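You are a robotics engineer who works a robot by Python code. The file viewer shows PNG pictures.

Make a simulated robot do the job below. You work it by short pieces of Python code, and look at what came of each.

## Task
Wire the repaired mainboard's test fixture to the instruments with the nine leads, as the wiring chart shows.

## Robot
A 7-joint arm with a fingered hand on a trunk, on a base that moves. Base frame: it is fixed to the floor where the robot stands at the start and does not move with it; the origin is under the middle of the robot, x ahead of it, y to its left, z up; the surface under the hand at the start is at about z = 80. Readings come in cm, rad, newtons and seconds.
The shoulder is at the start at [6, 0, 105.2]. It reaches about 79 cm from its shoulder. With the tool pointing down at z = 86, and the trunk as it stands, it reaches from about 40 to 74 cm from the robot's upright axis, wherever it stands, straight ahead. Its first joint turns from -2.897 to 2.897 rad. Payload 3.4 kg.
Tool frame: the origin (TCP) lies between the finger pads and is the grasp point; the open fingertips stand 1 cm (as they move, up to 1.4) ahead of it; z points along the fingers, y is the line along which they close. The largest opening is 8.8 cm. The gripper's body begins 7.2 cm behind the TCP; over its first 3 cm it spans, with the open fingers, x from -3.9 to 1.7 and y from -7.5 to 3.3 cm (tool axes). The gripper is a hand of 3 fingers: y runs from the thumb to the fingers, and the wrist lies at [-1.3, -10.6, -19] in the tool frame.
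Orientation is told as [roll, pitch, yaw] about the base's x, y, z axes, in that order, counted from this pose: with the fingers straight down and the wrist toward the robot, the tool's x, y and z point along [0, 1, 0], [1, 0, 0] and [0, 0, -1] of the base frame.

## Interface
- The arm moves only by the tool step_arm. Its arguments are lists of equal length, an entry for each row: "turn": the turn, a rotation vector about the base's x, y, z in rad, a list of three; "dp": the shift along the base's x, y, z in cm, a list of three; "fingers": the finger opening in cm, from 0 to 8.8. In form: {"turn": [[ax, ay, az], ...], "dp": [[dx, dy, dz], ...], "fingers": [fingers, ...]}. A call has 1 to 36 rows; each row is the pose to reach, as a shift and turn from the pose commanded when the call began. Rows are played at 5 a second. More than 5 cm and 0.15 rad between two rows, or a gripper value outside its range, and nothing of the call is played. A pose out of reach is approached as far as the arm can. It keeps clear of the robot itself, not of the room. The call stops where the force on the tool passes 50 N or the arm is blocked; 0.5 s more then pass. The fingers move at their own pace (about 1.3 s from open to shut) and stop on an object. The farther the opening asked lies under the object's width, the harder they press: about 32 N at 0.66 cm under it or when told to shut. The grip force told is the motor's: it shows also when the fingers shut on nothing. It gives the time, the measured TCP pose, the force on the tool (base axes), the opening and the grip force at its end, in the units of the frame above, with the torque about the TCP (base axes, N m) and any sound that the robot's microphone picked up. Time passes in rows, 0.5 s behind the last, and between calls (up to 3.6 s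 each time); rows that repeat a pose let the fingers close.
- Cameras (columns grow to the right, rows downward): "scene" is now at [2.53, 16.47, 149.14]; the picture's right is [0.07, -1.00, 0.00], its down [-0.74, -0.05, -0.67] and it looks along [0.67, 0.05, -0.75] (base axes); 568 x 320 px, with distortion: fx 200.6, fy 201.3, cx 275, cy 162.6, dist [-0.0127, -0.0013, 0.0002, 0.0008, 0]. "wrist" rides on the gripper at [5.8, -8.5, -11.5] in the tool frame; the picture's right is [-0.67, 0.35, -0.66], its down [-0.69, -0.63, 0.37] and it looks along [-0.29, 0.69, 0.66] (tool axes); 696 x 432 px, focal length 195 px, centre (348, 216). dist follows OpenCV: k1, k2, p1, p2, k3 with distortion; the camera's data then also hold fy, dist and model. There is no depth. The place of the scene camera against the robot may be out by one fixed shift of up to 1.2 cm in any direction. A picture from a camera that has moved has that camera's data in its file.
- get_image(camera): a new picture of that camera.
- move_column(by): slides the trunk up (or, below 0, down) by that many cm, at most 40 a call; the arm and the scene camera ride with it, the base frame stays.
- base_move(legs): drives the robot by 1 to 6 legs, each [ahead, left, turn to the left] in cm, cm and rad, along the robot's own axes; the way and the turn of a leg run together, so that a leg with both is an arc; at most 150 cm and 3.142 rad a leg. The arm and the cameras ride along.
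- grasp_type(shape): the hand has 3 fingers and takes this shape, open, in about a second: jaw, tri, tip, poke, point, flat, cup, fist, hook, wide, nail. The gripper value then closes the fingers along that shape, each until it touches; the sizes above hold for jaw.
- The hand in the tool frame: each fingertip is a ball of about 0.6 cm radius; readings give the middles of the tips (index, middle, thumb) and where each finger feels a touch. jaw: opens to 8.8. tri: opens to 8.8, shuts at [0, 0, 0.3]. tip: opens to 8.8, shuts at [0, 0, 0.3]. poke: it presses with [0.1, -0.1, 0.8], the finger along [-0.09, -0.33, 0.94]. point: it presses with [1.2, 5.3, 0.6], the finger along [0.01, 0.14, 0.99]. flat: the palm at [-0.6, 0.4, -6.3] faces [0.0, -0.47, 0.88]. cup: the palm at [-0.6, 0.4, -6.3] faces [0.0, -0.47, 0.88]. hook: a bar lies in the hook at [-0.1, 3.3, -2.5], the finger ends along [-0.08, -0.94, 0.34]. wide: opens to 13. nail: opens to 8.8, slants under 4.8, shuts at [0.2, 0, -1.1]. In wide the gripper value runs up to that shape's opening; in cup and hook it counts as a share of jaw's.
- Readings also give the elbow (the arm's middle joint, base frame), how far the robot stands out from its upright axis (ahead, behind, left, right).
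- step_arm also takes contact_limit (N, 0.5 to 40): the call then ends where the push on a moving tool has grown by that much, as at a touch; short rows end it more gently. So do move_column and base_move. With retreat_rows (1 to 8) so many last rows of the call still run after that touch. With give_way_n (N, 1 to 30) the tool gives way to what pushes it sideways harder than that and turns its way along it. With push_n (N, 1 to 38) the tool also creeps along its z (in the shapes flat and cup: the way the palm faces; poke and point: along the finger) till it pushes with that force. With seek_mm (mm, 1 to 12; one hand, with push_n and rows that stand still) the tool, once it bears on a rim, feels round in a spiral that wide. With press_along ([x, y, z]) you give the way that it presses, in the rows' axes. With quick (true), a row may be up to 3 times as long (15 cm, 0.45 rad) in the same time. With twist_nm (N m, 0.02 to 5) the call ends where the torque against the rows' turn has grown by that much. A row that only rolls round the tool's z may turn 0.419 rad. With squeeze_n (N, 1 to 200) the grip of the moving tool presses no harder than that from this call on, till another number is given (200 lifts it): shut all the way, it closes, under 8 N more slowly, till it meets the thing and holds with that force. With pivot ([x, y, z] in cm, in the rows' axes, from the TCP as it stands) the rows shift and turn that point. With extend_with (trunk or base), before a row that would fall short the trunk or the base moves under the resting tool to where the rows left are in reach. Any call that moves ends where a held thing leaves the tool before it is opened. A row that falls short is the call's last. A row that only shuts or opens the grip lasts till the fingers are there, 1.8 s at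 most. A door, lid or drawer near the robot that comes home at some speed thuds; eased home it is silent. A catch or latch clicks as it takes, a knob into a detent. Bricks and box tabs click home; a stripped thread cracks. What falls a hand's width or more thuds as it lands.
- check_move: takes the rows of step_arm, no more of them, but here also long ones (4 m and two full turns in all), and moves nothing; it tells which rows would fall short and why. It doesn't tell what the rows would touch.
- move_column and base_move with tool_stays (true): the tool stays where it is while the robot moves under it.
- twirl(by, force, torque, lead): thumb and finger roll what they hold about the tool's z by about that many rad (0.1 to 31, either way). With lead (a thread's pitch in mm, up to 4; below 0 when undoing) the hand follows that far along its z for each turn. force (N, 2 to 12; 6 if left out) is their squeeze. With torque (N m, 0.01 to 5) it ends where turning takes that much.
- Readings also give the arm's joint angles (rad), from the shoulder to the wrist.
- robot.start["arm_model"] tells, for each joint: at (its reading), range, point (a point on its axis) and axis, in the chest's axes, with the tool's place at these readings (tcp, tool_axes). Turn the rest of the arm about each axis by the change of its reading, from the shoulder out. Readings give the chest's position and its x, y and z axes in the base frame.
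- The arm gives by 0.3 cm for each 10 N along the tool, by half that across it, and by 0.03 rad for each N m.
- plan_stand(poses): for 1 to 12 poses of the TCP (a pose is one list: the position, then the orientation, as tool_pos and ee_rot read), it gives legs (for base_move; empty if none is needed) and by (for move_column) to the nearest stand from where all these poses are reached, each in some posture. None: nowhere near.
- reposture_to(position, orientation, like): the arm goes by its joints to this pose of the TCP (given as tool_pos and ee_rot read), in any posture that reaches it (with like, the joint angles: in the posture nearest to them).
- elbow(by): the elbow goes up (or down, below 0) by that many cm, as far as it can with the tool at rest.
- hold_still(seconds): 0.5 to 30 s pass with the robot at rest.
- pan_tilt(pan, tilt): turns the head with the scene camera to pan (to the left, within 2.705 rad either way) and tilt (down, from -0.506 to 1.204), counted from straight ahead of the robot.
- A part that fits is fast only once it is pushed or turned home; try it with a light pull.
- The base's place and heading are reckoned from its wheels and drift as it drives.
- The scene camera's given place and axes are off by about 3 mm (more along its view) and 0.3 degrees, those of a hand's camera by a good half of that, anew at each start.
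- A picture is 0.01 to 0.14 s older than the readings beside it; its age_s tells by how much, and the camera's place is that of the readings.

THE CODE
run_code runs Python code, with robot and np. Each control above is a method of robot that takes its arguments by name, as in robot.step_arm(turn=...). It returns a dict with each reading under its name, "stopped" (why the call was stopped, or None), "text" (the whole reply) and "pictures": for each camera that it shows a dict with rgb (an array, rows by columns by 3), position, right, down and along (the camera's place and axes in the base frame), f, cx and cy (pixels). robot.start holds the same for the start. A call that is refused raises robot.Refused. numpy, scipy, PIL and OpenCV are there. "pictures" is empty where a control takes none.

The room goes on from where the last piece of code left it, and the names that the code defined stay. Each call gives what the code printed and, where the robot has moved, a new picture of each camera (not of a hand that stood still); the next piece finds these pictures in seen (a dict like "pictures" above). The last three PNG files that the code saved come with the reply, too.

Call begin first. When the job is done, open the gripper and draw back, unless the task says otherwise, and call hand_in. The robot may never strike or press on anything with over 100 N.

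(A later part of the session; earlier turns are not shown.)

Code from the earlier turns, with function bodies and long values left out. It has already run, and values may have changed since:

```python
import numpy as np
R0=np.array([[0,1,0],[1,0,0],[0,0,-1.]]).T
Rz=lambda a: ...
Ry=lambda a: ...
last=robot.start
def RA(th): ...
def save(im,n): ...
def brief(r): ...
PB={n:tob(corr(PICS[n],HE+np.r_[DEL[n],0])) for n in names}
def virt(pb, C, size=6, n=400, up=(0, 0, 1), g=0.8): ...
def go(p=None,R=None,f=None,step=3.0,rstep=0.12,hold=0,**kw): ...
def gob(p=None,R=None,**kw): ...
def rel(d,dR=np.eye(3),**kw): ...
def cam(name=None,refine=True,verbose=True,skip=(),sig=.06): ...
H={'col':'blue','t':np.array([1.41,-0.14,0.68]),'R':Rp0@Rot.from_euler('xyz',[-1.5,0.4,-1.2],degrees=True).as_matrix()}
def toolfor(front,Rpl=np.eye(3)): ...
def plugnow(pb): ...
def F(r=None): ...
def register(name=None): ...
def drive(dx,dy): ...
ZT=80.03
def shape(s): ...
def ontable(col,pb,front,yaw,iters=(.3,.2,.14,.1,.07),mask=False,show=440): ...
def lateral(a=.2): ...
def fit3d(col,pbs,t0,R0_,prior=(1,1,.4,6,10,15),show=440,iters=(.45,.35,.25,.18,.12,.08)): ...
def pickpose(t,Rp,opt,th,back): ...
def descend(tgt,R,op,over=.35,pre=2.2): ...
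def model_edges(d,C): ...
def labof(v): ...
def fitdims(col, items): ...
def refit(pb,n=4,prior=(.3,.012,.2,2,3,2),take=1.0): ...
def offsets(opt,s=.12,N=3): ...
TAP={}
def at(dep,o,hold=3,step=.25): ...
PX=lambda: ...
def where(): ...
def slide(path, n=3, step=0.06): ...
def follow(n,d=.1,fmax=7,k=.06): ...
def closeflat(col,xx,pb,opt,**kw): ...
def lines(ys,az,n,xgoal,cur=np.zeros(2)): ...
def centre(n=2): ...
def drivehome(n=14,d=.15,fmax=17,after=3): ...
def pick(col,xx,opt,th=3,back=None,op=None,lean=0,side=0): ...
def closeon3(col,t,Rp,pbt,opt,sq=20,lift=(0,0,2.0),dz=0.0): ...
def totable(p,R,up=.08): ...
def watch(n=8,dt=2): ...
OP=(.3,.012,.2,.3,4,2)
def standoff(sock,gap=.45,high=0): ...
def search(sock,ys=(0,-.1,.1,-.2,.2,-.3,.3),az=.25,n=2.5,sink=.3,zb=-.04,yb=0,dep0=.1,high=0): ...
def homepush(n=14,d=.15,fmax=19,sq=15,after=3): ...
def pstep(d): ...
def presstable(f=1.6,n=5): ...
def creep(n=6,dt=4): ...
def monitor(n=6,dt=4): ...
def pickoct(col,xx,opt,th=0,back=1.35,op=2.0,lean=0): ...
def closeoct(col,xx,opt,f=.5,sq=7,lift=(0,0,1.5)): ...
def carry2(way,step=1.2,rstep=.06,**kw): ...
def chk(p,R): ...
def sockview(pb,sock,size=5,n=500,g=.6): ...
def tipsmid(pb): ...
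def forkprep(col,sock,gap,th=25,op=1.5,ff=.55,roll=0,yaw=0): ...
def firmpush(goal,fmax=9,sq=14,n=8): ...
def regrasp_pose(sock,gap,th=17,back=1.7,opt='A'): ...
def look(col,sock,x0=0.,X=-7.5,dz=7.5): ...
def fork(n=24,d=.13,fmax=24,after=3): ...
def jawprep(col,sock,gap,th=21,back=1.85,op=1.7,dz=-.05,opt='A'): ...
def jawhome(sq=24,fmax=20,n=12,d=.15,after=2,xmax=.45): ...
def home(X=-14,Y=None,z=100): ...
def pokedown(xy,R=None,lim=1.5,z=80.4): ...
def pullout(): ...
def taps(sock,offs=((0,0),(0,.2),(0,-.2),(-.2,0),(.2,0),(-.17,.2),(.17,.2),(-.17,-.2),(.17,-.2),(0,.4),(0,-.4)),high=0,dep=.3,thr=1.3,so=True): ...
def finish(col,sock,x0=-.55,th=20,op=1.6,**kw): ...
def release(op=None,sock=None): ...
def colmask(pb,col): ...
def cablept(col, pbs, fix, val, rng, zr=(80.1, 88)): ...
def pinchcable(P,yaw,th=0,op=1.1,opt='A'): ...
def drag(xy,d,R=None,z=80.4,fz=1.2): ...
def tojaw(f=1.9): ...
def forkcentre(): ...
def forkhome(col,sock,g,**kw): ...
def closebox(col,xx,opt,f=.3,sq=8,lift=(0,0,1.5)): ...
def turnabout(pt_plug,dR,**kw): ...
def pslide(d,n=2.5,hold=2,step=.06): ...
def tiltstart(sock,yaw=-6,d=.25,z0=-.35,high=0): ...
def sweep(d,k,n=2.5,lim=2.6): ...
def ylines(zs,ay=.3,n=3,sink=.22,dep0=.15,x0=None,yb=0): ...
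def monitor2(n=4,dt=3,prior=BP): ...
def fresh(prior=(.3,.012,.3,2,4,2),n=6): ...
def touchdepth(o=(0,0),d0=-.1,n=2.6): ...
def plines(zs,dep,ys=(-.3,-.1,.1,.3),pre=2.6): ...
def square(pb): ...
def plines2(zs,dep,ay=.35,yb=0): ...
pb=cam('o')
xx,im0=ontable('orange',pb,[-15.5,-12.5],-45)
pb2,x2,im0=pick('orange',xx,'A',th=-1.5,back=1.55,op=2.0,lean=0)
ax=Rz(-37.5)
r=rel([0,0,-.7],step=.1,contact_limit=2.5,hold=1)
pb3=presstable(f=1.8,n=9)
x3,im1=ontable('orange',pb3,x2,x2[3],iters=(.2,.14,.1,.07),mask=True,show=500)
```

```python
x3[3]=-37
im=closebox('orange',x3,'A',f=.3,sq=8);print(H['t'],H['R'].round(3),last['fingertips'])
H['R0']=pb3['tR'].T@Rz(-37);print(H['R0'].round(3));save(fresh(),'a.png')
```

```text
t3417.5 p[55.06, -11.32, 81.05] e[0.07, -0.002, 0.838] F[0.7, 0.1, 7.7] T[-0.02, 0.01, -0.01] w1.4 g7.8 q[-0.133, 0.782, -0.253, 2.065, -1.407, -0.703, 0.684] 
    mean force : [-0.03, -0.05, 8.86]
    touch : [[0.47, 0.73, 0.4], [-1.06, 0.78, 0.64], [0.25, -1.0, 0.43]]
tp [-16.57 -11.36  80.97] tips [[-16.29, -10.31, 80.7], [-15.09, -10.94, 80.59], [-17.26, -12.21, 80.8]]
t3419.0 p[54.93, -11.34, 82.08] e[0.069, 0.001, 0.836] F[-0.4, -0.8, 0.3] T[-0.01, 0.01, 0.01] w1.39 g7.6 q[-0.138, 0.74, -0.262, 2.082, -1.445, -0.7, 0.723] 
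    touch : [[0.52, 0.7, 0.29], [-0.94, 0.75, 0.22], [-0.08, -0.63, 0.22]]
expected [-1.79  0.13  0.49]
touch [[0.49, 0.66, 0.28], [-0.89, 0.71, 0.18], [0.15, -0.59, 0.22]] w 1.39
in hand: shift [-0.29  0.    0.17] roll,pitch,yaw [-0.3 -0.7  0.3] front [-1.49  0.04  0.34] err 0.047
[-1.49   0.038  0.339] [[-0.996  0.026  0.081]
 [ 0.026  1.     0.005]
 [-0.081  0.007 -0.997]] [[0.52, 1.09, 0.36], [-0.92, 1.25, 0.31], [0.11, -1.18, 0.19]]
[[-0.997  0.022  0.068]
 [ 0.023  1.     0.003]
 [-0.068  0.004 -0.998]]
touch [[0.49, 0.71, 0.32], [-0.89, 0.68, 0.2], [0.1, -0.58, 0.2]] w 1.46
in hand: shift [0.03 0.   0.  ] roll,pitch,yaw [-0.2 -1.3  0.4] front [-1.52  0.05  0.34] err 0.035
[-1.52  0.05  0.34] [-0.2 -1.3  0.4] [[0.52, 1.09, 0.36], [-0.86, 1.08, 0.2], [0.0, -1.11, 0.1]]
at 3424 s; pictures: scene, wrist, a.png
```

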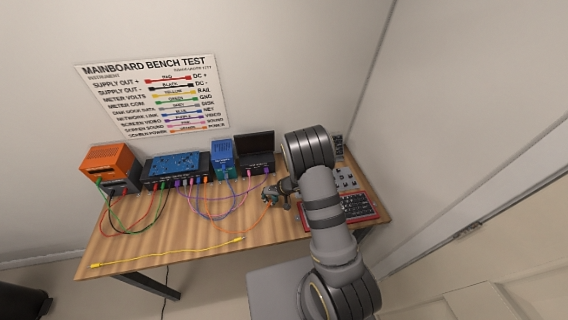

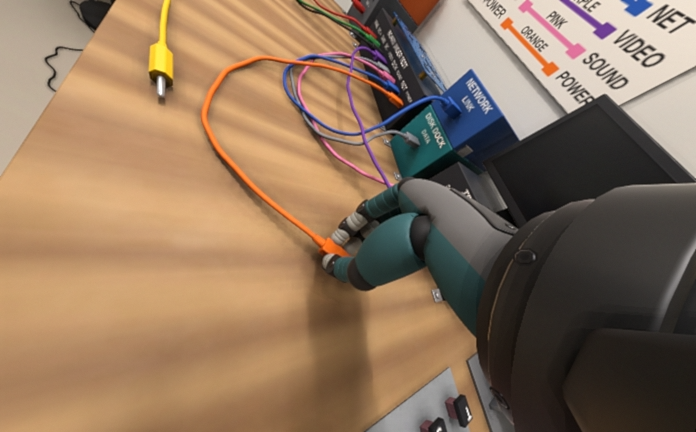

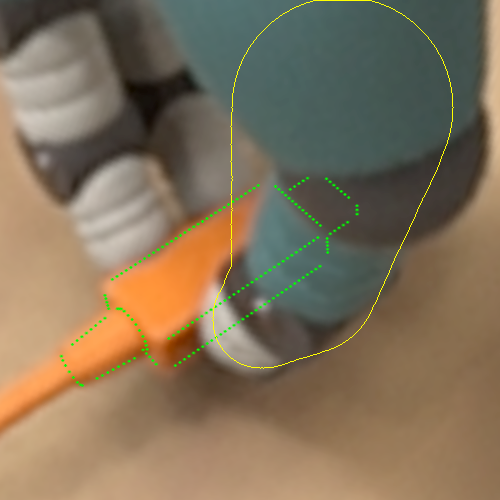

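```python
H['pitch']=5
ok=carry2([(-14.5,-12,84.5,-36,2),(-10,-10,87,-18,4),(-6,-8.62,86.3,0,5)],contact_limit=3);print(ok)
if ok:
    save(fresh(),'a.png');pb=cam('v',sig=.2);print(plugnow(pb));print(chk(*toolfor([.7,-8.62,84.55],Ry(-5))))
```

```text
(-14.5, -12, 84.5, -36, 2) F [ 1. -0.  0.] w 1.46 8.0 q [-0.162, 0.654, -0.281, 2.087, -1.545, -0.691, 0.833]
(-10, -10, 87, -18, 4) F [-0.2  0.1  0. ] w 1.34 8.0 q [-0.192, 0.742, -0.319, 1.792, -1.874, -0.878, 0.972]
(-6, -8.62, 86.3, 0, 5) F [-0.5  0.3 -0.3] w 1.34 7.9 q [-0.162, 0.969, -0.318, 1.393, -2.051, -1.108, 0.967]
True
touch [[0.47, 0.6, 0.31], [-0.89, 0.62, 0.24], [-0.01, -0.7, 0.2]] w 1.18
in hand: shift [ 0.03 -0.   -0.13] roll,pitch,yaw [ 0.1  1.5 -0.8] front [-1.55 -0.06  0.47] err 0.036
[-1.55 -0.06  0.47] [ 0.1  1.5 -0.7] [[0.34, 0.95, 0.34], [-0.9, 0.92, 0.21], [0.02, -1.05, 0.16]]
cam fix [-0.046  0.069  0.   ] ['sPOWER'] rms 0.0
(array([-5.886, -8.68 , 85.903]), array([ 0.446, -1.958, -1.337]))
every row is in reach
fingertips at the last pose, as now bent (base frame): [[70.4, -8.6, 84.6], [71.7, -8.7, 84.8], [70.7, -10.7, 84.7]]
at 3434 s; pictures: scene, wrist, a.png
```

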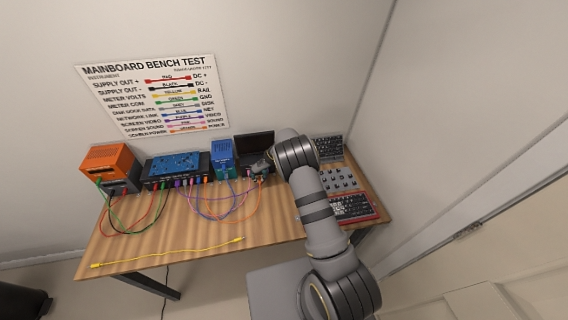

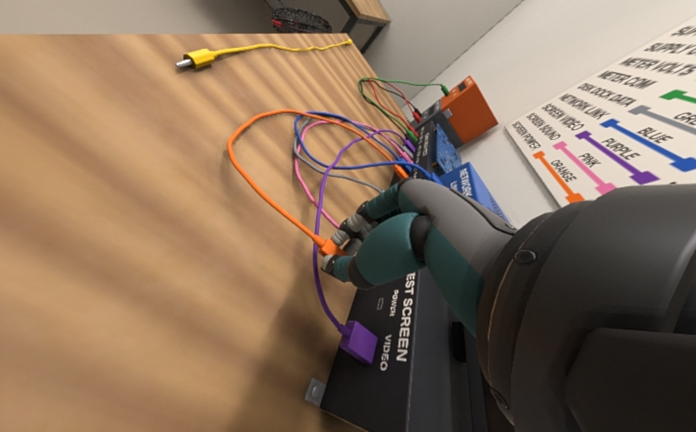

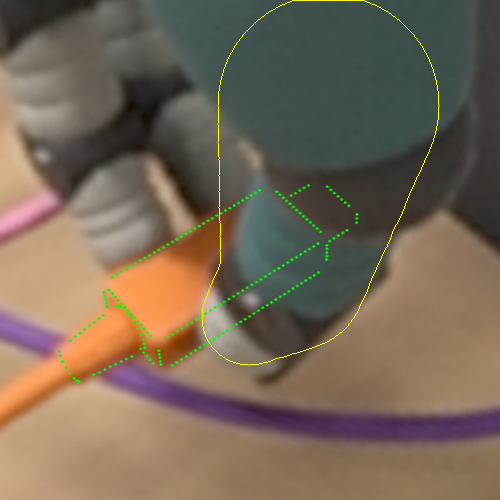

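```python
def plines3(zs,dep,ay=.35,yb=0):
    for j,z in enumerate(zs):
        s=1 if j%2==0 else -1
        at(dep-.45,np.array([yb-s*ay,z]),hold=0,step=.3);f0=at(dep,np.array([yb-s*ay,z]),hold=3,step=.2)
        f1=at(dep,np.array([yb+s*ay,z]),hold=3,step=.07);f2=at(dep,np.array([yb-s*.15,z]),hold=0,step=.07);f2=at(dep,np.array([yb,z]),hold=4,step=.07)
        t=last.get('touch');print(z,f0.round(1),f1.round(1),f2.round(1),where().round(2),last['gripper_width'],t,last['ft_torque'])
        if not t or not all(t) or t[1][2]>.5:return 'slip'
        if abs(f1[1])>.3*abs(f1[0])+.7 or f2[0]>.45*f0[0]:TAP['o']=(yb,z);return True
        at(dep-.45,np.array([yb,z]),hold=0,step=.3)
    return False
if standoff('sPOWER',gap=.5,high=1.0):
    dep,f=touchdepth((-.35,-.06),n=3.0);print(last['ft_torque']);print(plines3([-.06,.04,-.16,.14,-.26],dep))
```

```text
cam fix [-0.095  0.07  -0.024] ['sPOWER'] rms 0.03
move [ 4.75  0.06 -1.45]
standoff (array([-1.174, -8.619, 84.643]), array([-0.054, -4.88 ,  0.095])) F [-0.1 -0.1 -0. ] [[0.49, 0.6, 0.37], [-0.88, 0.57, 0.23], [0.11, -0.63, 0.21]]
depth 0.45 [-4.8  0.5  0.6] [-0.34 -9.01 84.43]
[-0.04, 0.03, 0.0]
-0.06 [-5.   0.4  1. ] [-2.6 -1.6  0.4] [-3.2  0.2  0. ] [-0.42 -8.77 84.43] 1.21 [[0.55, 0.67, 0.31], [-0.92, 0.78, 0.19], [0.04, -0.61, 0.16]] [0.0, 0.03, -0.01]
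True
at 3453 s; pictures: scene, wrist
```

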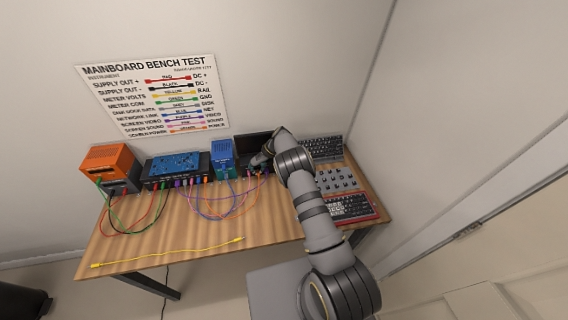

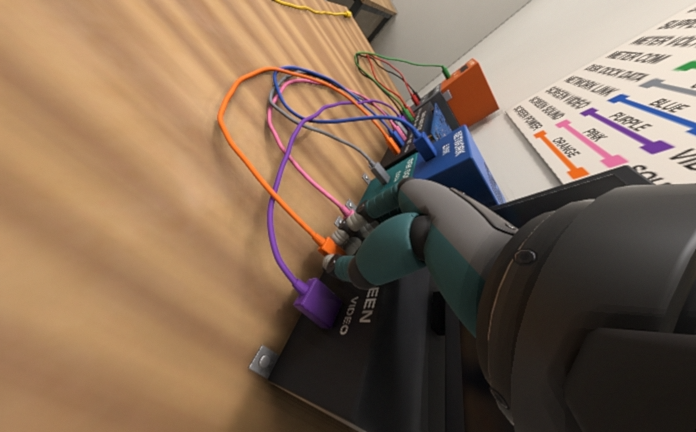

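```python
o=lateral(.28);print(where(),last['ft_torque'],last.get('touch'))
```

```text
Y+,Y-,Z+,Z-,0: [-3.4 -1.   0.1] [-4.2  2.  -0.2] [-3.7  0.2 -0.8] [-4.3  0.2  1.1] [-3.2  0.3  0.3]
[-0.212 -8.797 84.484] [-0.03, 0.0, 0.01] [[0.5, 0.71, 0.33], [-0.87, 0.71, 0.17], [0.12, -0.62, 0.28]]
at 3458 s; pictures: scene, wrist
```

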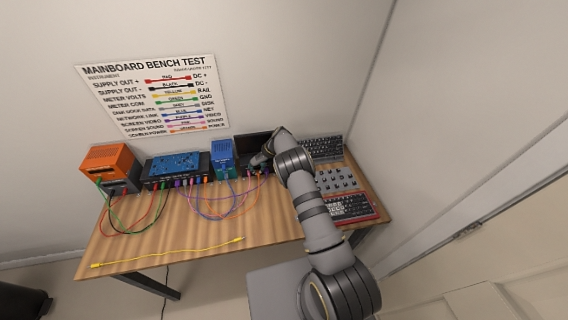

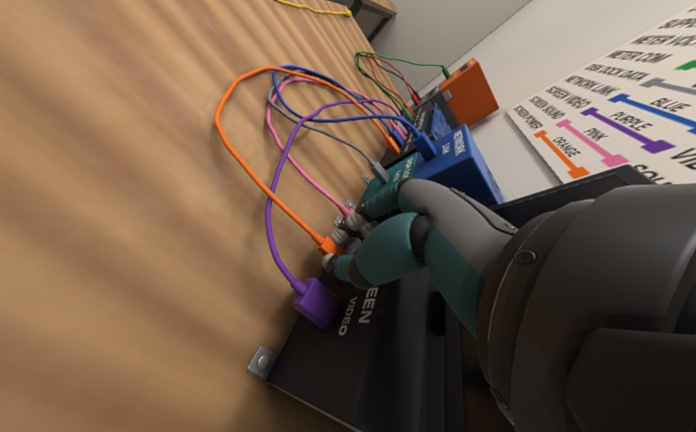

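```python
rel([0,.04,0],hold=1,squeeze_n=16);k=None
for i in range(10):
    r=rel([.13,0,0],hold=1);w=where();t=r.get('touch');print(i,w.round(2),F(),r['ft_torque'],r['gripper_width'],r['gripper_force'],t and t[1],r.get('heard',''))
    if 'heard' in r and k is None:k=i
    if -F()[0]>15 or r['stopped'] or w[0]>.75 or (k is not None and i>=k+1) or not t or not all(t) or t[1][2]>.55:break
f=F();rel([max(-.7,f[0]*.045),0,0],step=.25,hold=1,squeeze_n=7);print('eased',F(),where(),k)
```

```text
0 [-0.23 -8.66 84.49] [-3.8  0.4  0.2] [0.02, 0.01, -0.01] 1.09 16.2 [-0.89, 0.71, 0.2] 
1 [-0.19 -8.63 84.61] [-6.4  1.4  0.7] [-0.02, 0.05, 0.03] 1.09 16.0 [-0.92, 0.78, 0.27] 
2 [-0.09 -8.52 84.58] [-8.4  1.8  0.6] [-0.02, 0.08, -0.03] 1.05 16.2 [-0.86, 0.75, 0.25] 
3 [ 0.02 -8.56 84.55] [-9.1  2.5  0.1] [0.04, 0.03, 0.03] 0.95 16.3 [-0.97, 0.64, 0.24] 
4 [ 0.04 -8.5  84.55] [-10.1   0.4   1.1] [0.03, 0.04, 0.01] 0.95 15.8 [-0.87, 0.77, 0.24] 
5 [ 0.09 -8.49 84.56] [-11.7   1.3   0.9] [0.03, 0.05, -0.01] 0.98 15.7 [-0.93, 0.73, 0.24] 
6 [ 0.25 -8.56 84.62] [-11.8   1.8   2.3] [0.01, 0.07, 0.01] 1.03 16.0 [-0.9, 0.75, 0.17] 
7 [ 0.36 -8.57 84.62] [-14.9   0.4   1.7] [-0.01, 0.03, 0.03] 1.01 16.1 [-0.89, 0.71, 0.28] 
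8 [ 0.41 -8.53 84.6 ] [-16.3  -0.4   2.7] [0.03, -0.05, 0.13] 1.11 15.6 [-0.8, 0.67, 0.28] snap
eased [-0.6 -0.5  1.1] [ 0.182 -8.632 84.525] 8
at 3466 s; pictures: scene, wrist
```

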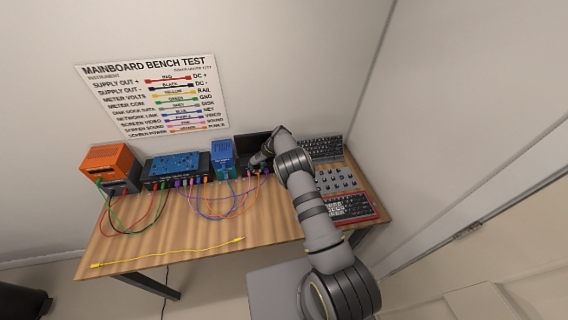

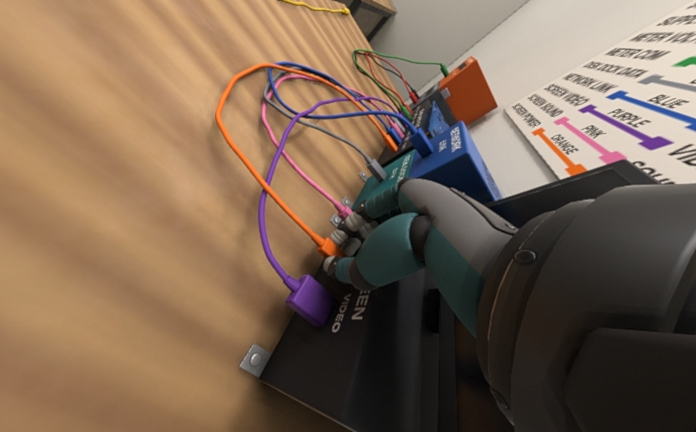

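```python
release(1.9,'sPOWER')
g,im=look('orange','sPOWER',-.2);save(im,'a.png')
pb=PB['v1'];save(virt(pb,[-1.5,-8.6,84.5],13,800,g=.7)[0],'b.png')
```

```text
relaxed [-0.2 -0.   1.1]
open [ 0.1 -0.1  0.4] None
t3477.1 p[63.63, -16.24, 91.98] e[-0.527, -0.137, -0.07] F[-0.2, -0.3, -0.1] T[0.01, 0.04, -0.02] w1.9 g0.0 q[-1.229, 0.993, -1.091, 2.021, -0.066, 0.061, 0.597] 
    mean force : [0.01, -0.19, 0.27]
orange sPOWER gap -0.08 off [0.05 0.  ] turn [ 0.6 -1.4  0.6] err 0.051
at 3477 s; pictures: scene, wrist, a.png, b.png
```

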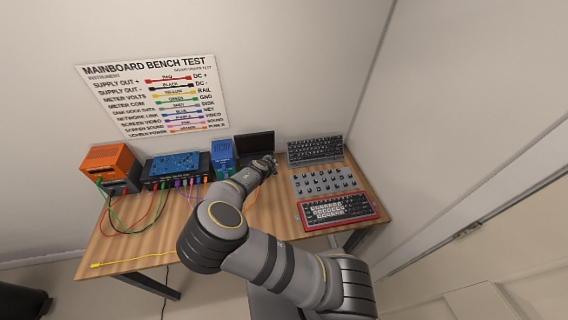

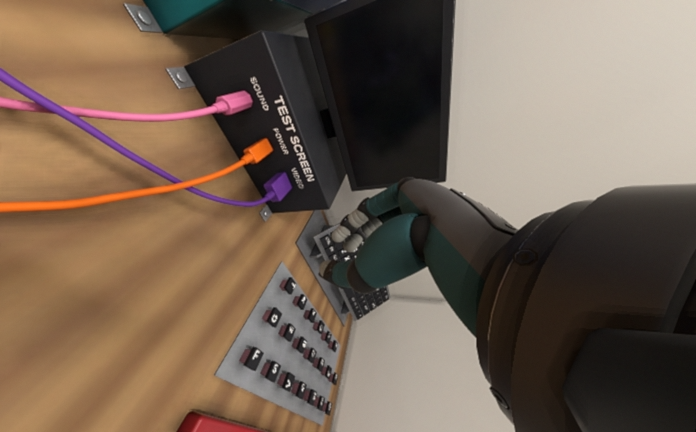

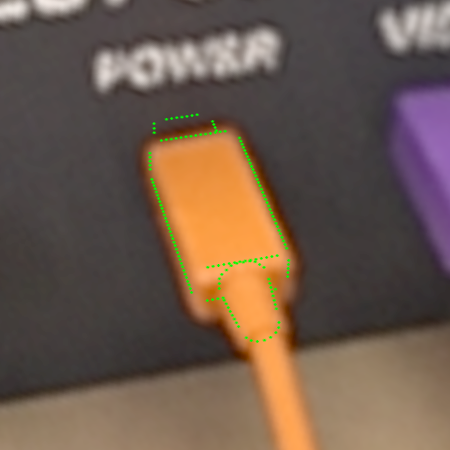

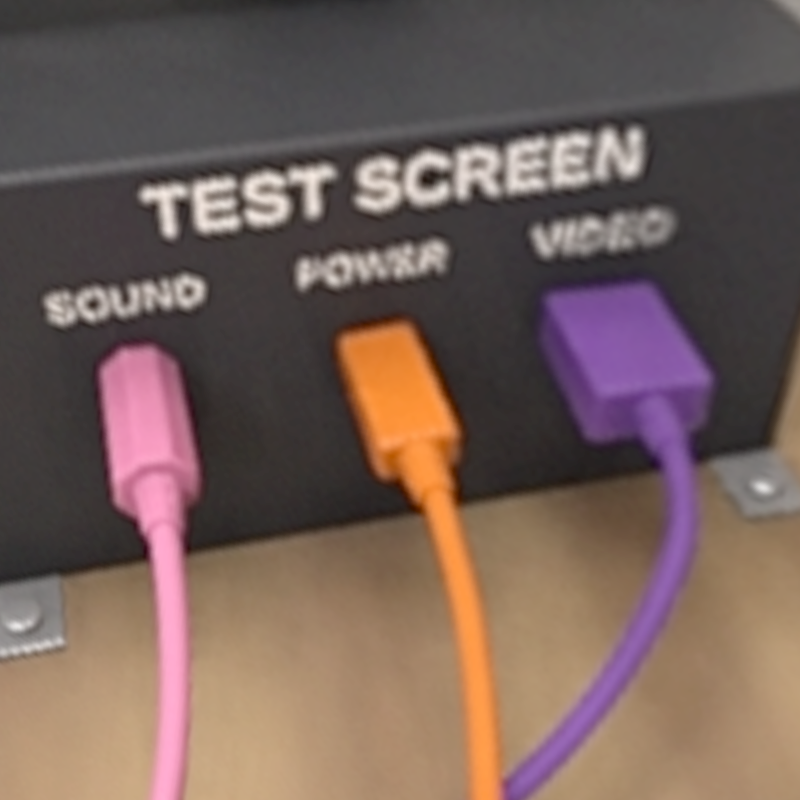

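```python
home(X=-15,Y=-15,z=108)
drive(0,23.5);drive(1.8,23.5)
gob([-10,36,92],R0,hold=3);register('r');register('r')
gob([-22,42,96],R0,hold=3);pb=cam('o');xx,im=ontable('yellow',pb,[-29,51.5],88);save(im,'a.png')
for yw in(xx[3],):
    tg,R=pickpose(np.r_[xx[:2],ZT+.8],Rz(yw),'A',2,1.75);print(chk(tg+[0,0,12],R)[:700])
print(robot.start['arm_model'] if 'arm_model' in robot.start else '')
```

```text
t3484.0 p[56.15, -15.2, 107.95] e[0.0, -0.001, -0.067] F[-0.9, 0.8, -0.3] T[0.03, -0.01, -0.01] w1.9 g0.1 q[0.07, -0.147, 0.115, 2.187, -0.103, 0.461, 0.182] 
base [11.27, 6.42, -0.012] None [50.2, 25.1, 26.4, 26.6]
base [13.03, 30.1, -0.009] None [50.2, 25.9, 25.6, 25.8]
cam fix [ 0.081 -0.333 -0.068] ['VOLTS'] rms 0.0
rot [ 0.005 -0.001  0.009]
BN [72.099 -0.757  0.   ] -3.871395378441852
cam fix [-0.026 -0.011 -0.055] ['VOLTS'] rms 0.0
rot [ 0.001 -0.002  0.   ]
BN [72.126 -0.748  0.   ] -3.8713722714658863
cam fix [-0.181 -0.305 -0.103] ['VOLTS'] rms 0.06
yellow on table [-28.89  51.67  80.03  88.9 ] err 0.036
every row is in reach
fingertips at the last pose, as now bent (base frame): [[45.2, 50.7, 92.9], [45.2, 52.1, 92.9], [48.3, 50.9, 93.0]]
{'at': [0.07295, -0.38816, -0.15882, 1.96751, 0.1042, 0.93026, -0.27471], 'range': [[-2.86234, 2.86234], [-1.46608, 2.05949], [-2.56563, 2.56563], [0.03491, 2.56563], [-2.86234, 2.86234], [-2.00713, 2.00713], [-3.00197, 3.00197]], 'point': [[6.06, -0.04, -15.32], [6.07, -0.05, 0.03], [3.13, 0.16, 7.26], [-0.65, -0.11, 25.42], [9.05, -2.48, 28.7], [29.66, -7.08, 28.41], [33.87, -7.07, 22.82]], 'axis': [[-0.0007, 0.0005, -1.0], [0.0728, 0.9973, 0.0004], [-0.3768, 0.0271, 0.9259], [0.2179, 0.9741, 0.0601], [0.976, -0.2175, -0.0137], [0.2167, 0.9624, 0.1635], [0.6012, 0.0004, -0.7991]], 'slides': [False, False, False, False, False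, False, False], 'tcp': [40.24, -5.8, 9.42], 'tool_axes': [[0.0, 1.0, 0.0005], [1.0, 0.0, -0.0008], [-0.0008, 0.0005, -1.0]]}
at 3492 s; pictures: scene, wrist, a.png
```

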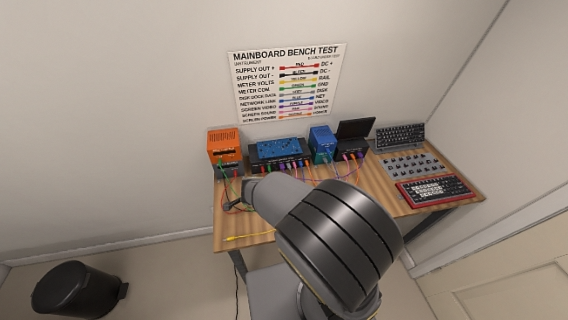

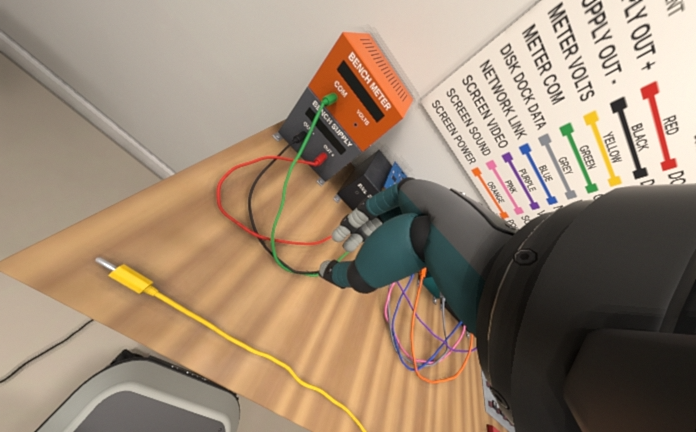

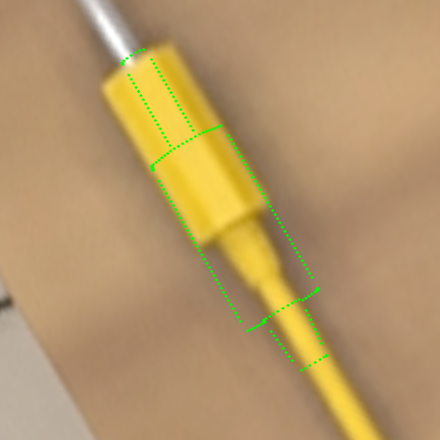

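```python
gob([-12,33,93],R0,hold=3);register('r');register('r')
brief(gob([-14,42,95],RA(0),hold=3));pb=cam('o')
brief(gob([-27,48,90],Rz(45)@RA(0),hold=1));brief(gob([-28.5,50.5,87],Rz(88)@RA(2),hold=3));pb=cam('o');xx,im=ontable('yellow',pb,[-28.85,53.1],89);save(im,'a.png')
```

```text
cam fix [-0.272 -0.323 -0.013] ['RAIL', 'VOLTS'] rms 0.01
rot [-0.084 -0.052  0.058]
BN [72.448 -0.432  0.   ] -3.8307448902935137
cam fix [-0.007  0.008 -0.015] ['RAIL', 'VOLTS'] rms 0.01
rot [-0.089 -0.042  0.046]
BN [72.476 -0.43   0.   ] -3.7986767426886217
t3497.7 p[61.36, 42.45, 94.88] e[0.0, 0.004, 1.505] F[-0.6, -0.5, 0.2] T[-0.01, -0.02, -0.03] w1.9 g0.1 q[0.88, 1.351, 1.478, 1.698, -0.874, 0.998, -0.89] 
    mean force : [0.06, -0.1, -0.2]
cam fix [-0.06   0.086 -0.008] ['RAIL', 'VOLTS'] rms 0.02
t3499.7 p[48.96, 49.47, 89.96] e[0.001, 0.006, 2.292] F[-0.8, -0.2, -1.0] T[0.0, -0.02, 0.0] w1.9 g0.1 q[0.696, 1.473, 1.442, 1.866, -0.89, 1.196, -1.314] 
t3501.8 p[47.51, 51.91, 87.08] e[-0.036, 0.0, 3.041] F[-0.1, -0.3, 0.3] T[0.02, -0.03, 0.01] w1.9 g0.1 q[0.36, 1.538, 1.403, 1.6, -0.911, 1.552, -1.887] 
    mean force : [-0.04, 0.15, 0.3]
yellow on table [-29.04  53.06  80.03  90.81] err 0.045
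at 3502 s; pictures: scene, wrist, a.png
```

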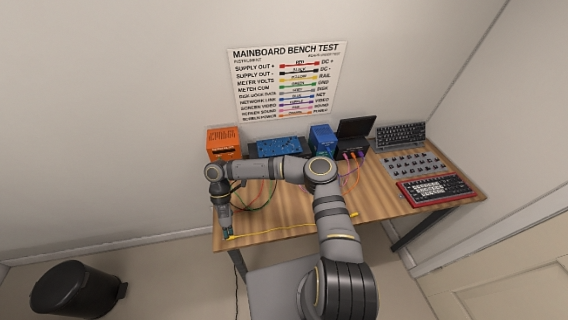

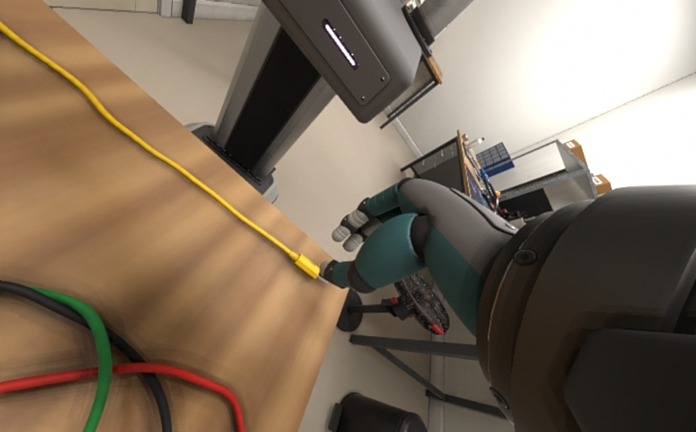

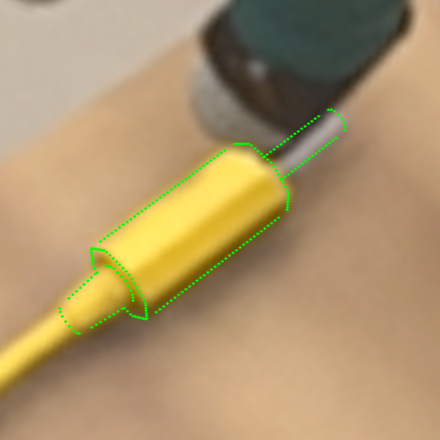

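```python
x3,im=pickoct('yellow',xx,'A',th=1,back=1.75,op=1.9);save(im,'a.png')
```

```text
t3502.6 p[47.02, 52.68, 85.76] e[-0.015, -0.001, 3.087] F[0.3, 0.0, -0.7] T[-0.01, 0.02, -0.01] w1.9 g0.0 q[0.298, 1.552, 1.377, 1.564, -0.925, 1.56, -1.908] 
STOPPED: stopped in row 11: the force on the tool changed by as much as was asked; the commanded pose now lies on the row's line, as far along as the tool got []
t3508.5 p[46.99, 52.43, 81.1] e[-0.017, -0.001, 3.085] F[0.4, 1.1, 1.2] T[-0.04, 0.02, -0.01] w1.99 g0.0 q[0.279, 1.614, 1.29, 1.522, -0.976, 1.491, -1.967] STOP: stopped in row 11: the force on the tool changed by as much as was asked; the commanded pose now lies on the row's line, as far along as the tool got
    touch : [[0.83, 1.59, 1.01], None, [0.26, -1.87, 0.98]]
    stopped in row 11 : the force on the tool changed by as much as was asked; the commanded pose now lies on the row's line, as far along as the tool got
tool [-29.084  51.25   81.138] aim [-29.018  51.309  81.13 ]
yellow on table [-29.35  53.15  80.03  92.37] err 0.03
STOPPED: stopped in row 2: the held thing left the tool; the commanded pose is now the measured one []
pressed [-0.3 -0.4  4.2] 1.5 [[0.88, 1.46, 1.02], None, [0.27, -1.77, 1.02]] tp [-29.13  51.26  81.16] tips [[-30.48, 50.74, 80.73], [-30.56, 52.31, 80.94], [-27.62, 51.27, 80.83]]
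yellow on table [-29.44  53.18  80.03  93.19] err 0.04
plug in tool [-1.92  0.29  0.57]
at 3511 s; pictures: scene, wrist, a.png
```

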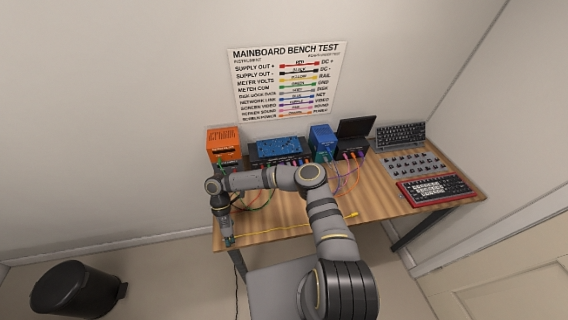

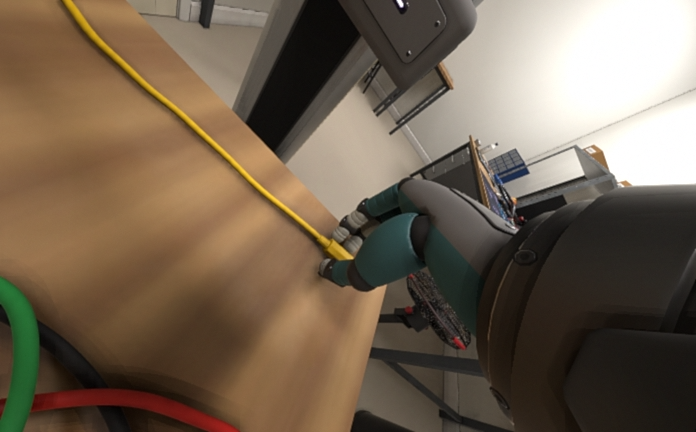

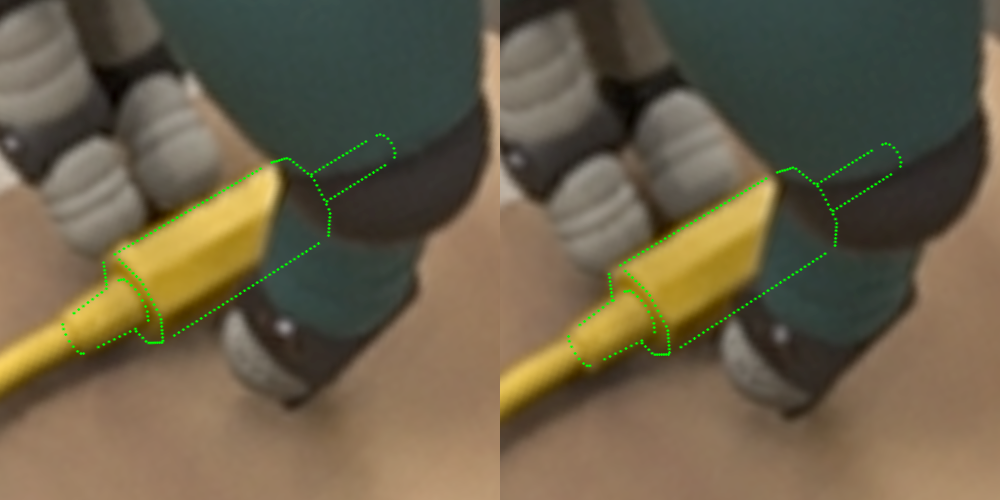

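```python
r=rel([0,0,-.06],hold=3);print(F(),r.get('touch'))
x3[3]=91.5;x3[0]=-29.15
im=closeoct('yellow',x3,'A',f=.3,sq=8);H['roll']=0;H['pitch']=0;H['R0']=H['R'].copy();save(im,'a.png');print(H['t'],H['R'].round(3),last['fingertips'])
```

```text
[0.3 0.7 6. ] [[0.81, 1.3, 0.9], [-0.5, 1.13, 1.04], [0.32, -1.59, 1.08]]
t3517.0 p[46.99, 52.48, 80.96] e[-0.017, -0.001, 3.085] F[-1.6, 0.9, 5.0] T[-0.02, 0.02, -0.02] w1.09 g7.9 q[0.279, 1.614, 1.286, 1.522, -0.976, 1.489, -1.967] 
    mean force : [0.0, -0.39, 6.66]
    touch : [[0.58, 0.78, 0.48], [-0.87, 0.65, 0.26], [0.09, -0.7, 0.43]]
tp [-29.03  51.32  80.97] tips [[-30.16, 50.75, 80.68], [-30.15, 52.3, 80.66], [-28.04, 51.24, 80.83]]
t3518.5 p[47.04, 52.41, 82.25] e[-0.017, 0.0, 3.085] F[-0.1, 0.4, 0.0] T[-0.01, 0.02, 0.01] w1.07 g8.2 q[0.286, 1.588, 1.304, 1.539, -0.955, 1.501, -1.955] 
    touch : [[0.5, 0.65, 0.3], [-0.88, 0.57, 0.36], [0.04, -0.65, 0.23]]
expected [-1.86  0.1   0.38]
touch [[0.49, 0.71, 0.3], [-0.9, 0.63, 0.26], [0.04, -0.62, 0.19]] w 0.96
in hand: shift [0.09 0.   0.02] roll,pitch,yaw [-0.  -1.4 -1.8] front [-1.95  0.02  0.36] err 0.047
[-1.954  0.015  0.36 ] [[-1.    -0.015  0.007]
 [-0.015  1.     0.002]
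 [-0.007  0.002 -1.   ]] [[0.56, 1.13, 0.29], [-0.99, 1.11, 0.33], [-0.04, -0.99, 0.16]]
at 3520 s; pictures: scene, wrist, a.png
```

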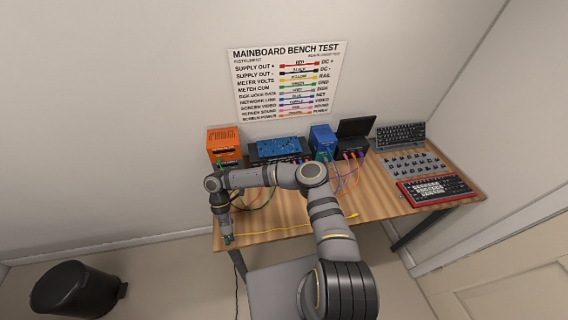

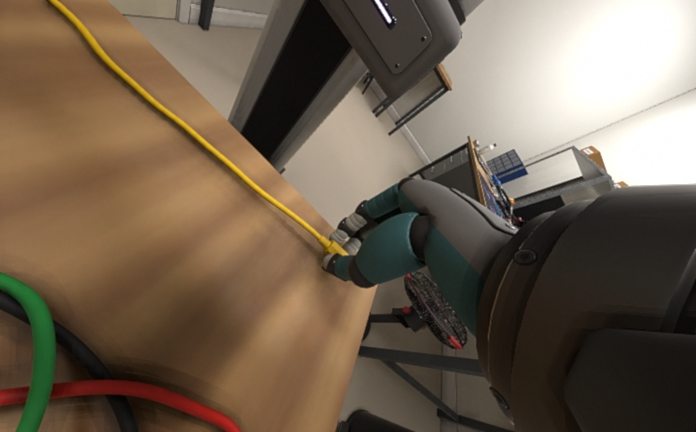

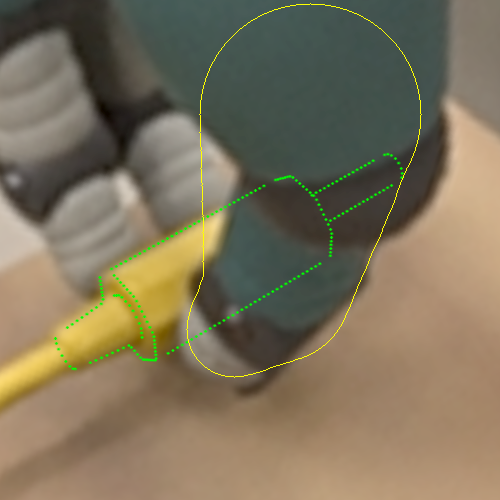

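```python
ok=carry2([(-27,53,84,85,4),(-22,51.5,88,65,12),(-16,49.5,91.5,40,16)],contact_limit=3);print(ok)
if ok:save(fresh(OP,3),'a.png')
```

```text
(-27, 53, 84, 85, 4) F [0.1 0.5 0.3] w 0.86 8.1 q [0.332, 1.573, 1.34, 1.52, -0.92, 1.492, -1.955]
(-22, 51.5, 88, 65, 12) F [-0.1 -0.3  0.4] w 1.11 7.8 q [0.562, 1.569, 1.431, 1.611, -0.894, 1.328, -1.82]
(-16, 49.5, 91.5, 40, 16) F [-0.3 -0.3  0.6] w 0.82 8.6 q [0.717, 1.494, 1.463, 1.676, -0.883, 1.091, -1.567]
True
touch [[0.6, 0.69, 0.41], [-0.92, 0.58, 0.33], [0.02, -0.6, 0.26]] w 0.82
in hand: shift [-0.08 -0.   -0.01] roll,pitch,yaw [0.  0.2 1. ] front [-1.87 -0.05  0.37] err 0.076
[-1.87 -0.05  0.37] [0.  0.2 1. ] [[0.66, 1.11, 0.41], [-0.91, 0.95, 0.33], [0.13, -1.1, 0.17]]
at 3529 s; pictures: scene, wrist, a.png
```

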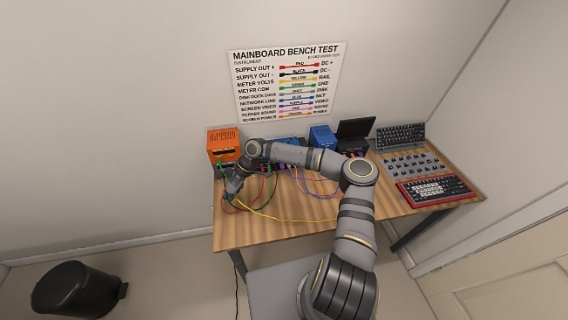

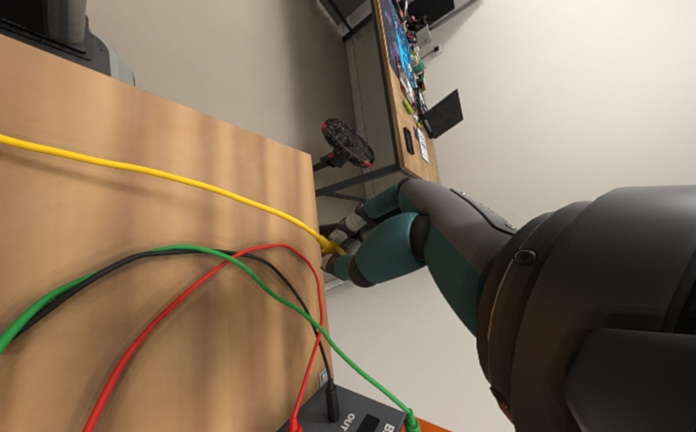

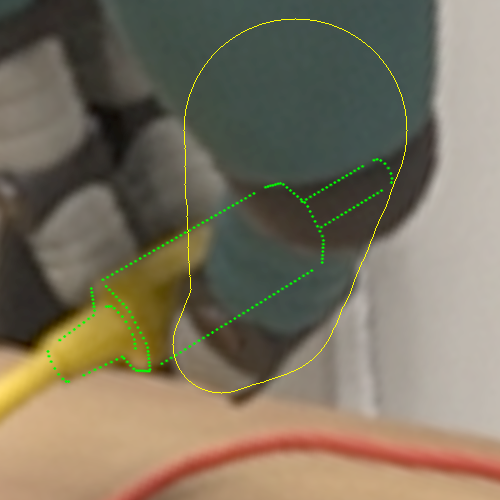

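```python
ok=carry2([(-10.5,48,93,15,12),(-6,47.86,93.3,0,4)],contact_limit=3);print(ok)
if ok:
    save(fresh(OP,4),'a.png');pb=cam('v');print(plugnow(pb));print(chk(*toolfor([0,47.86,93.28],Ry(-3))))
```

```text
(-10.5, 48, 93, 15, 12) F [-0.3  0.6  1. ] w 0.92 7.8 q [0.721, 1.407, 1.428, 1.632, -0.929, 0.901, -1.162]
(-6, 47.86, 93.3, 0, 4) F [0.6 0.6 0.3] w 1.09 8.2 q [0.572, 1.375, 1.374, 1.374, -0.86, 0.932, -0.963]
True
touch [[0.5, 0.66, 0.27], [-0.89, 0.64, 0.3], [-0.01, -0.63, 0.19]] w 1.09
in hand: shift [0.09 0.   0.03] roll,pitch,yaw [-0.   1.6 -0.3] front [-1.96 -0.06  0.33] err 0.034
[-1.96 -0.06  0.33] [-0.   1.6 -0.3] [[0.49, 1.06, 0.27], [-1.04, 1.17, 0.33], [0.0, -1.12, 0.18]]
cam fix [0.044 0.123 0.078] ['RAIL', 'VOLTS'] rms 0.02
(array([-5.743, 48.16 , 93.218]), array([ 0.024, -3.047, -1.422]))
every row is in reach
fingertips at the last pose, as now bent (base frame): [[73.3, 48.6, 93.0], [74.8, 48.5, 93.1], [73.7, 46.4, 93.1]]
at 3537 s; pictures: scene, wrist, a.png
```

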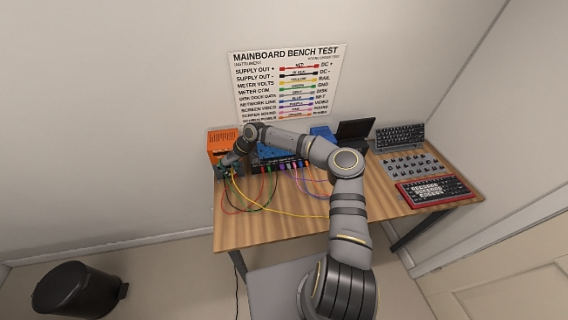

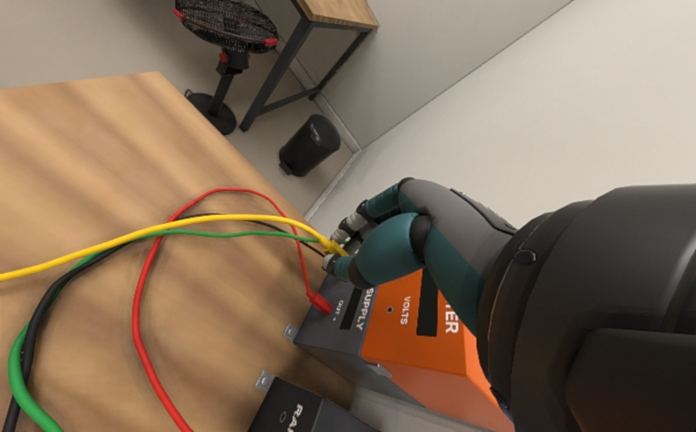

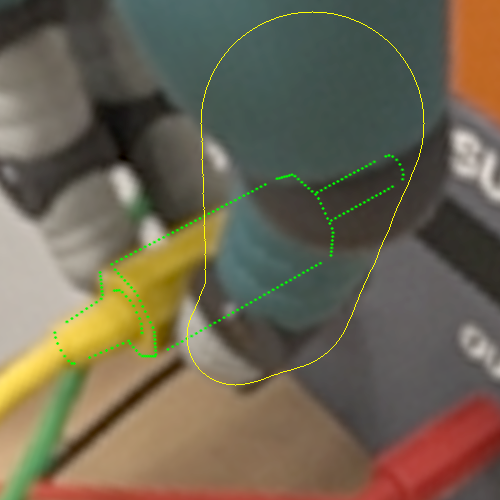

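```python
H['pitch']=2
print(taps('VOLTS',offs=((0,-.05),(0,-.25),(0,.15),(-.2,-.05),(.2,-.05),(-.17,-.25),(.17,-.25),(-.17,.15),(.17,.15))));print(last.get('touch'))
```

```text
cam fix [-0.147  0.118 -0.145] ['RAIL', 'VOLTS'] rms 0.04
move [ 3.78 -0.27  0.01]
cam fix [ 0.102  0.262 -0.114] ['RAIL'] rms 0.02
standoff (array([-1.999, 47.895, 93.113]), array([ 0.2  , -1.61 ,  0.398])) F [ 0.1 -0.5 -0.2] [[0.51, 0.66, 0.23], [-1.05, 0.71, 0.35], [0.0, -0.56, 0.24]]
[ 0.   -0.05] [-1.36 47.66 93.12] [-0.4  0.4  0. ] 1.14
True
[[0.53, 0.73, 0.24], [-1.07, 0.77, 0.33], [0.0, -0.57, 0.27]]
at 3545 s; pictures: scene, wrist
```

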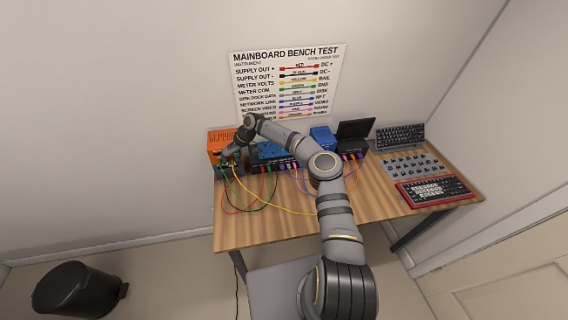

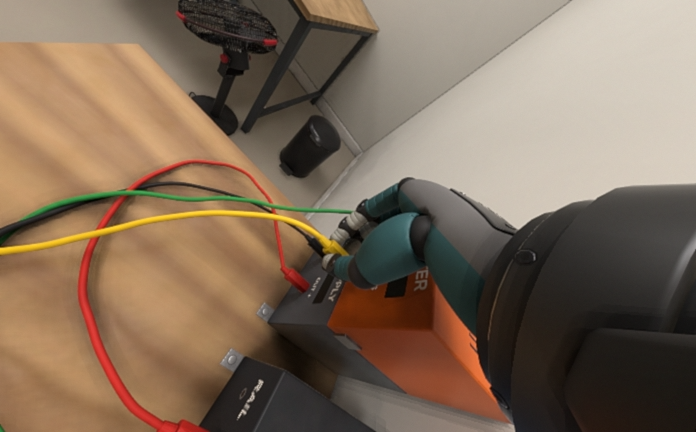

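```python
firmpush(-.95,fmax=5,sq=9,n=4);o=lateral(.22);print(where(),last.get('touch'),last['ft_torque'])
```

```text
0 [-1.23 47.85 93.23] [-0.6 -0.1 -1.7] [0.01, 0.0, 0.0] 1.14 8.7 
1 [-0.98 47.72 93.22] [-1.9 -0.2 -0.7] [0.0, 0.04, 0.0] 1.14 8.9 
2 [-0.95 47.7  93.14] [-3.4  0.9 -0.7] [0.03, 0.0, 0.03] 1.15 8.9 
eased [-1.4  0.8 -0.4] [-0.972 47.663 93.173]
Y+,Y-,Z+,Z-,0: [-0.3 -0.4 -0.4] [-2.   0.4 -0.4] [-1.7  0.  -1.1] [0.1 0.3 0.9] [-0.3  0.  -0.2]
[-1.12  47.638 93.128] [[0.52, 0.73, 0.26], [-1.01, 0.77, 0.25], [-0.06, -0.55, 0.31]] [-0.04, 0.0, 0.0]
at 3553 s; pictures: scene, wrist
```

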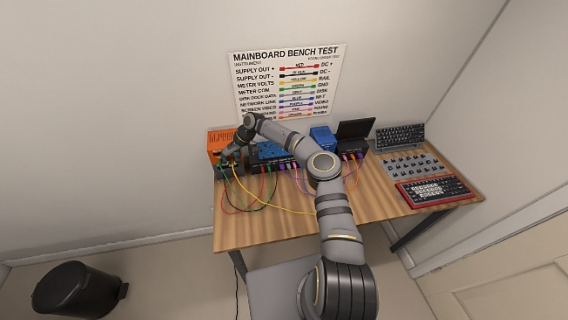

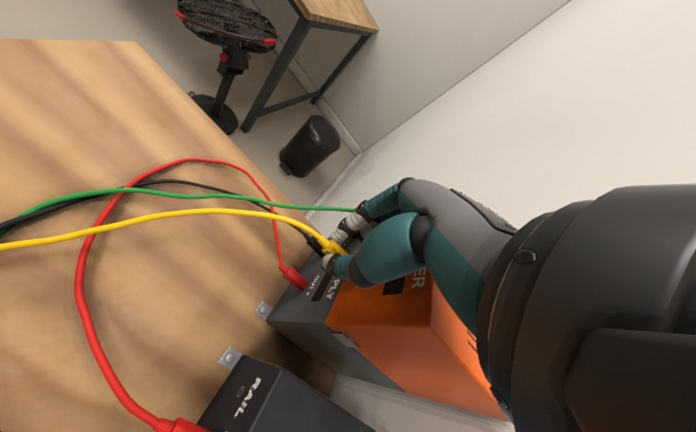

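```python
rel([0,.03,0],hold=1);firmpush(-.55,fmax=8,sq=11,n=6);o=lateral(.22);print(where(),last.get('touch'),last['ft_torque'])
```

```text
0 [-1.07 47.72 93.23] [-2.7 -0.5 -0.2] [-0.01, -0.01, 0.03] 0.8 11.1 
1 [-0.81 47.66 93.25] [-2.  -0.5 -0.9] [0.05, -0.04, 0.0] 0.8 11.4 
2 [-0.87 47.75 93.3 ] [-4.3  0.4 -0.1] [-0.04, 0.0, 0.03] 0.79 11.0 
3 [-0.66 47.64 93.22] [-2.9  0.  -0.2] [0.02, 0.03, 0.03] 0.79 11.1 
4 [-0.32 47.7  93.35] [-3.2  0.8 -0.1] [-0.02, 0.0, 0.04] 0.79 10.6 
eased [-2.2  0.2  0.4] [-0.529 47.659 93.271]
Y+,Y-,Z+,Z-,0: [-1.5 -1.2  0.5] [-2.2  1.3  1. ] [-2.6  0.3 -0.4] [-1.  -0.6  1.8] [-0.4  0.7  1.1]
[-0.566 47.649 93.215] [[0.46, 0.79, 0.42], [-1.06, 0.61, 0.29], [-0.06, -0.63, 0.24]] [-0.03, 0.03, -0.02]
at 3563 s; pictures: scene, wrist
```

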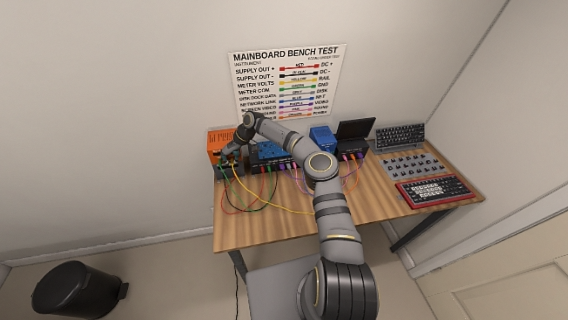

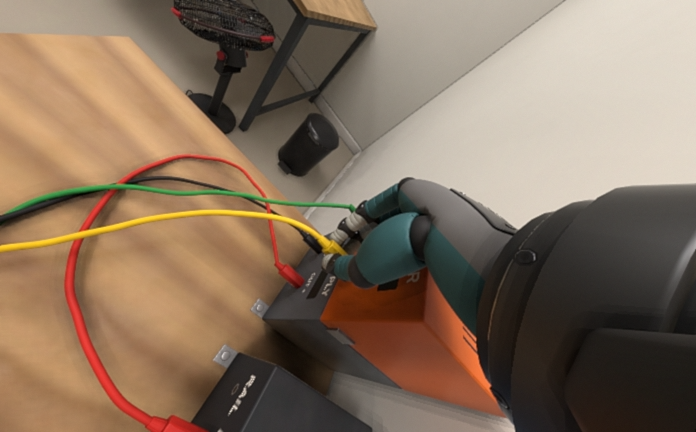

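```python
rel([0,.03,.08],hold=1);release(1.7,'VOLTS');g,im=look('yellow','VOLTS',-.55);save(im,'a.png')
```

```text
relaxed [-0.1 -0.3 -0.1]
open [-0.1 -0.3  0. ] None
t3573.9 p[67.71, 40.84, 100.55] e[-0.525, -0.142, -0.069] F[0.3, -0.7, -0.2] T[0.02, 0.03, -0.01] w1.52 g0.1 q[0.033, 0.602, 0.679, 1.763, -1.546, 1.1, 1.365] 
    mean force : [0.1, -0.51, 0.35]
cam fix [ 0.069  0.145 -0.039] ['RAIL'] rms 0.05
yellow VOLTS gap 0.71 off [-0.02  0.01] turn [-0.7 -2.9  0.1] err 0.034
at 3574 s; pictures: scene, wrist, a.png
```

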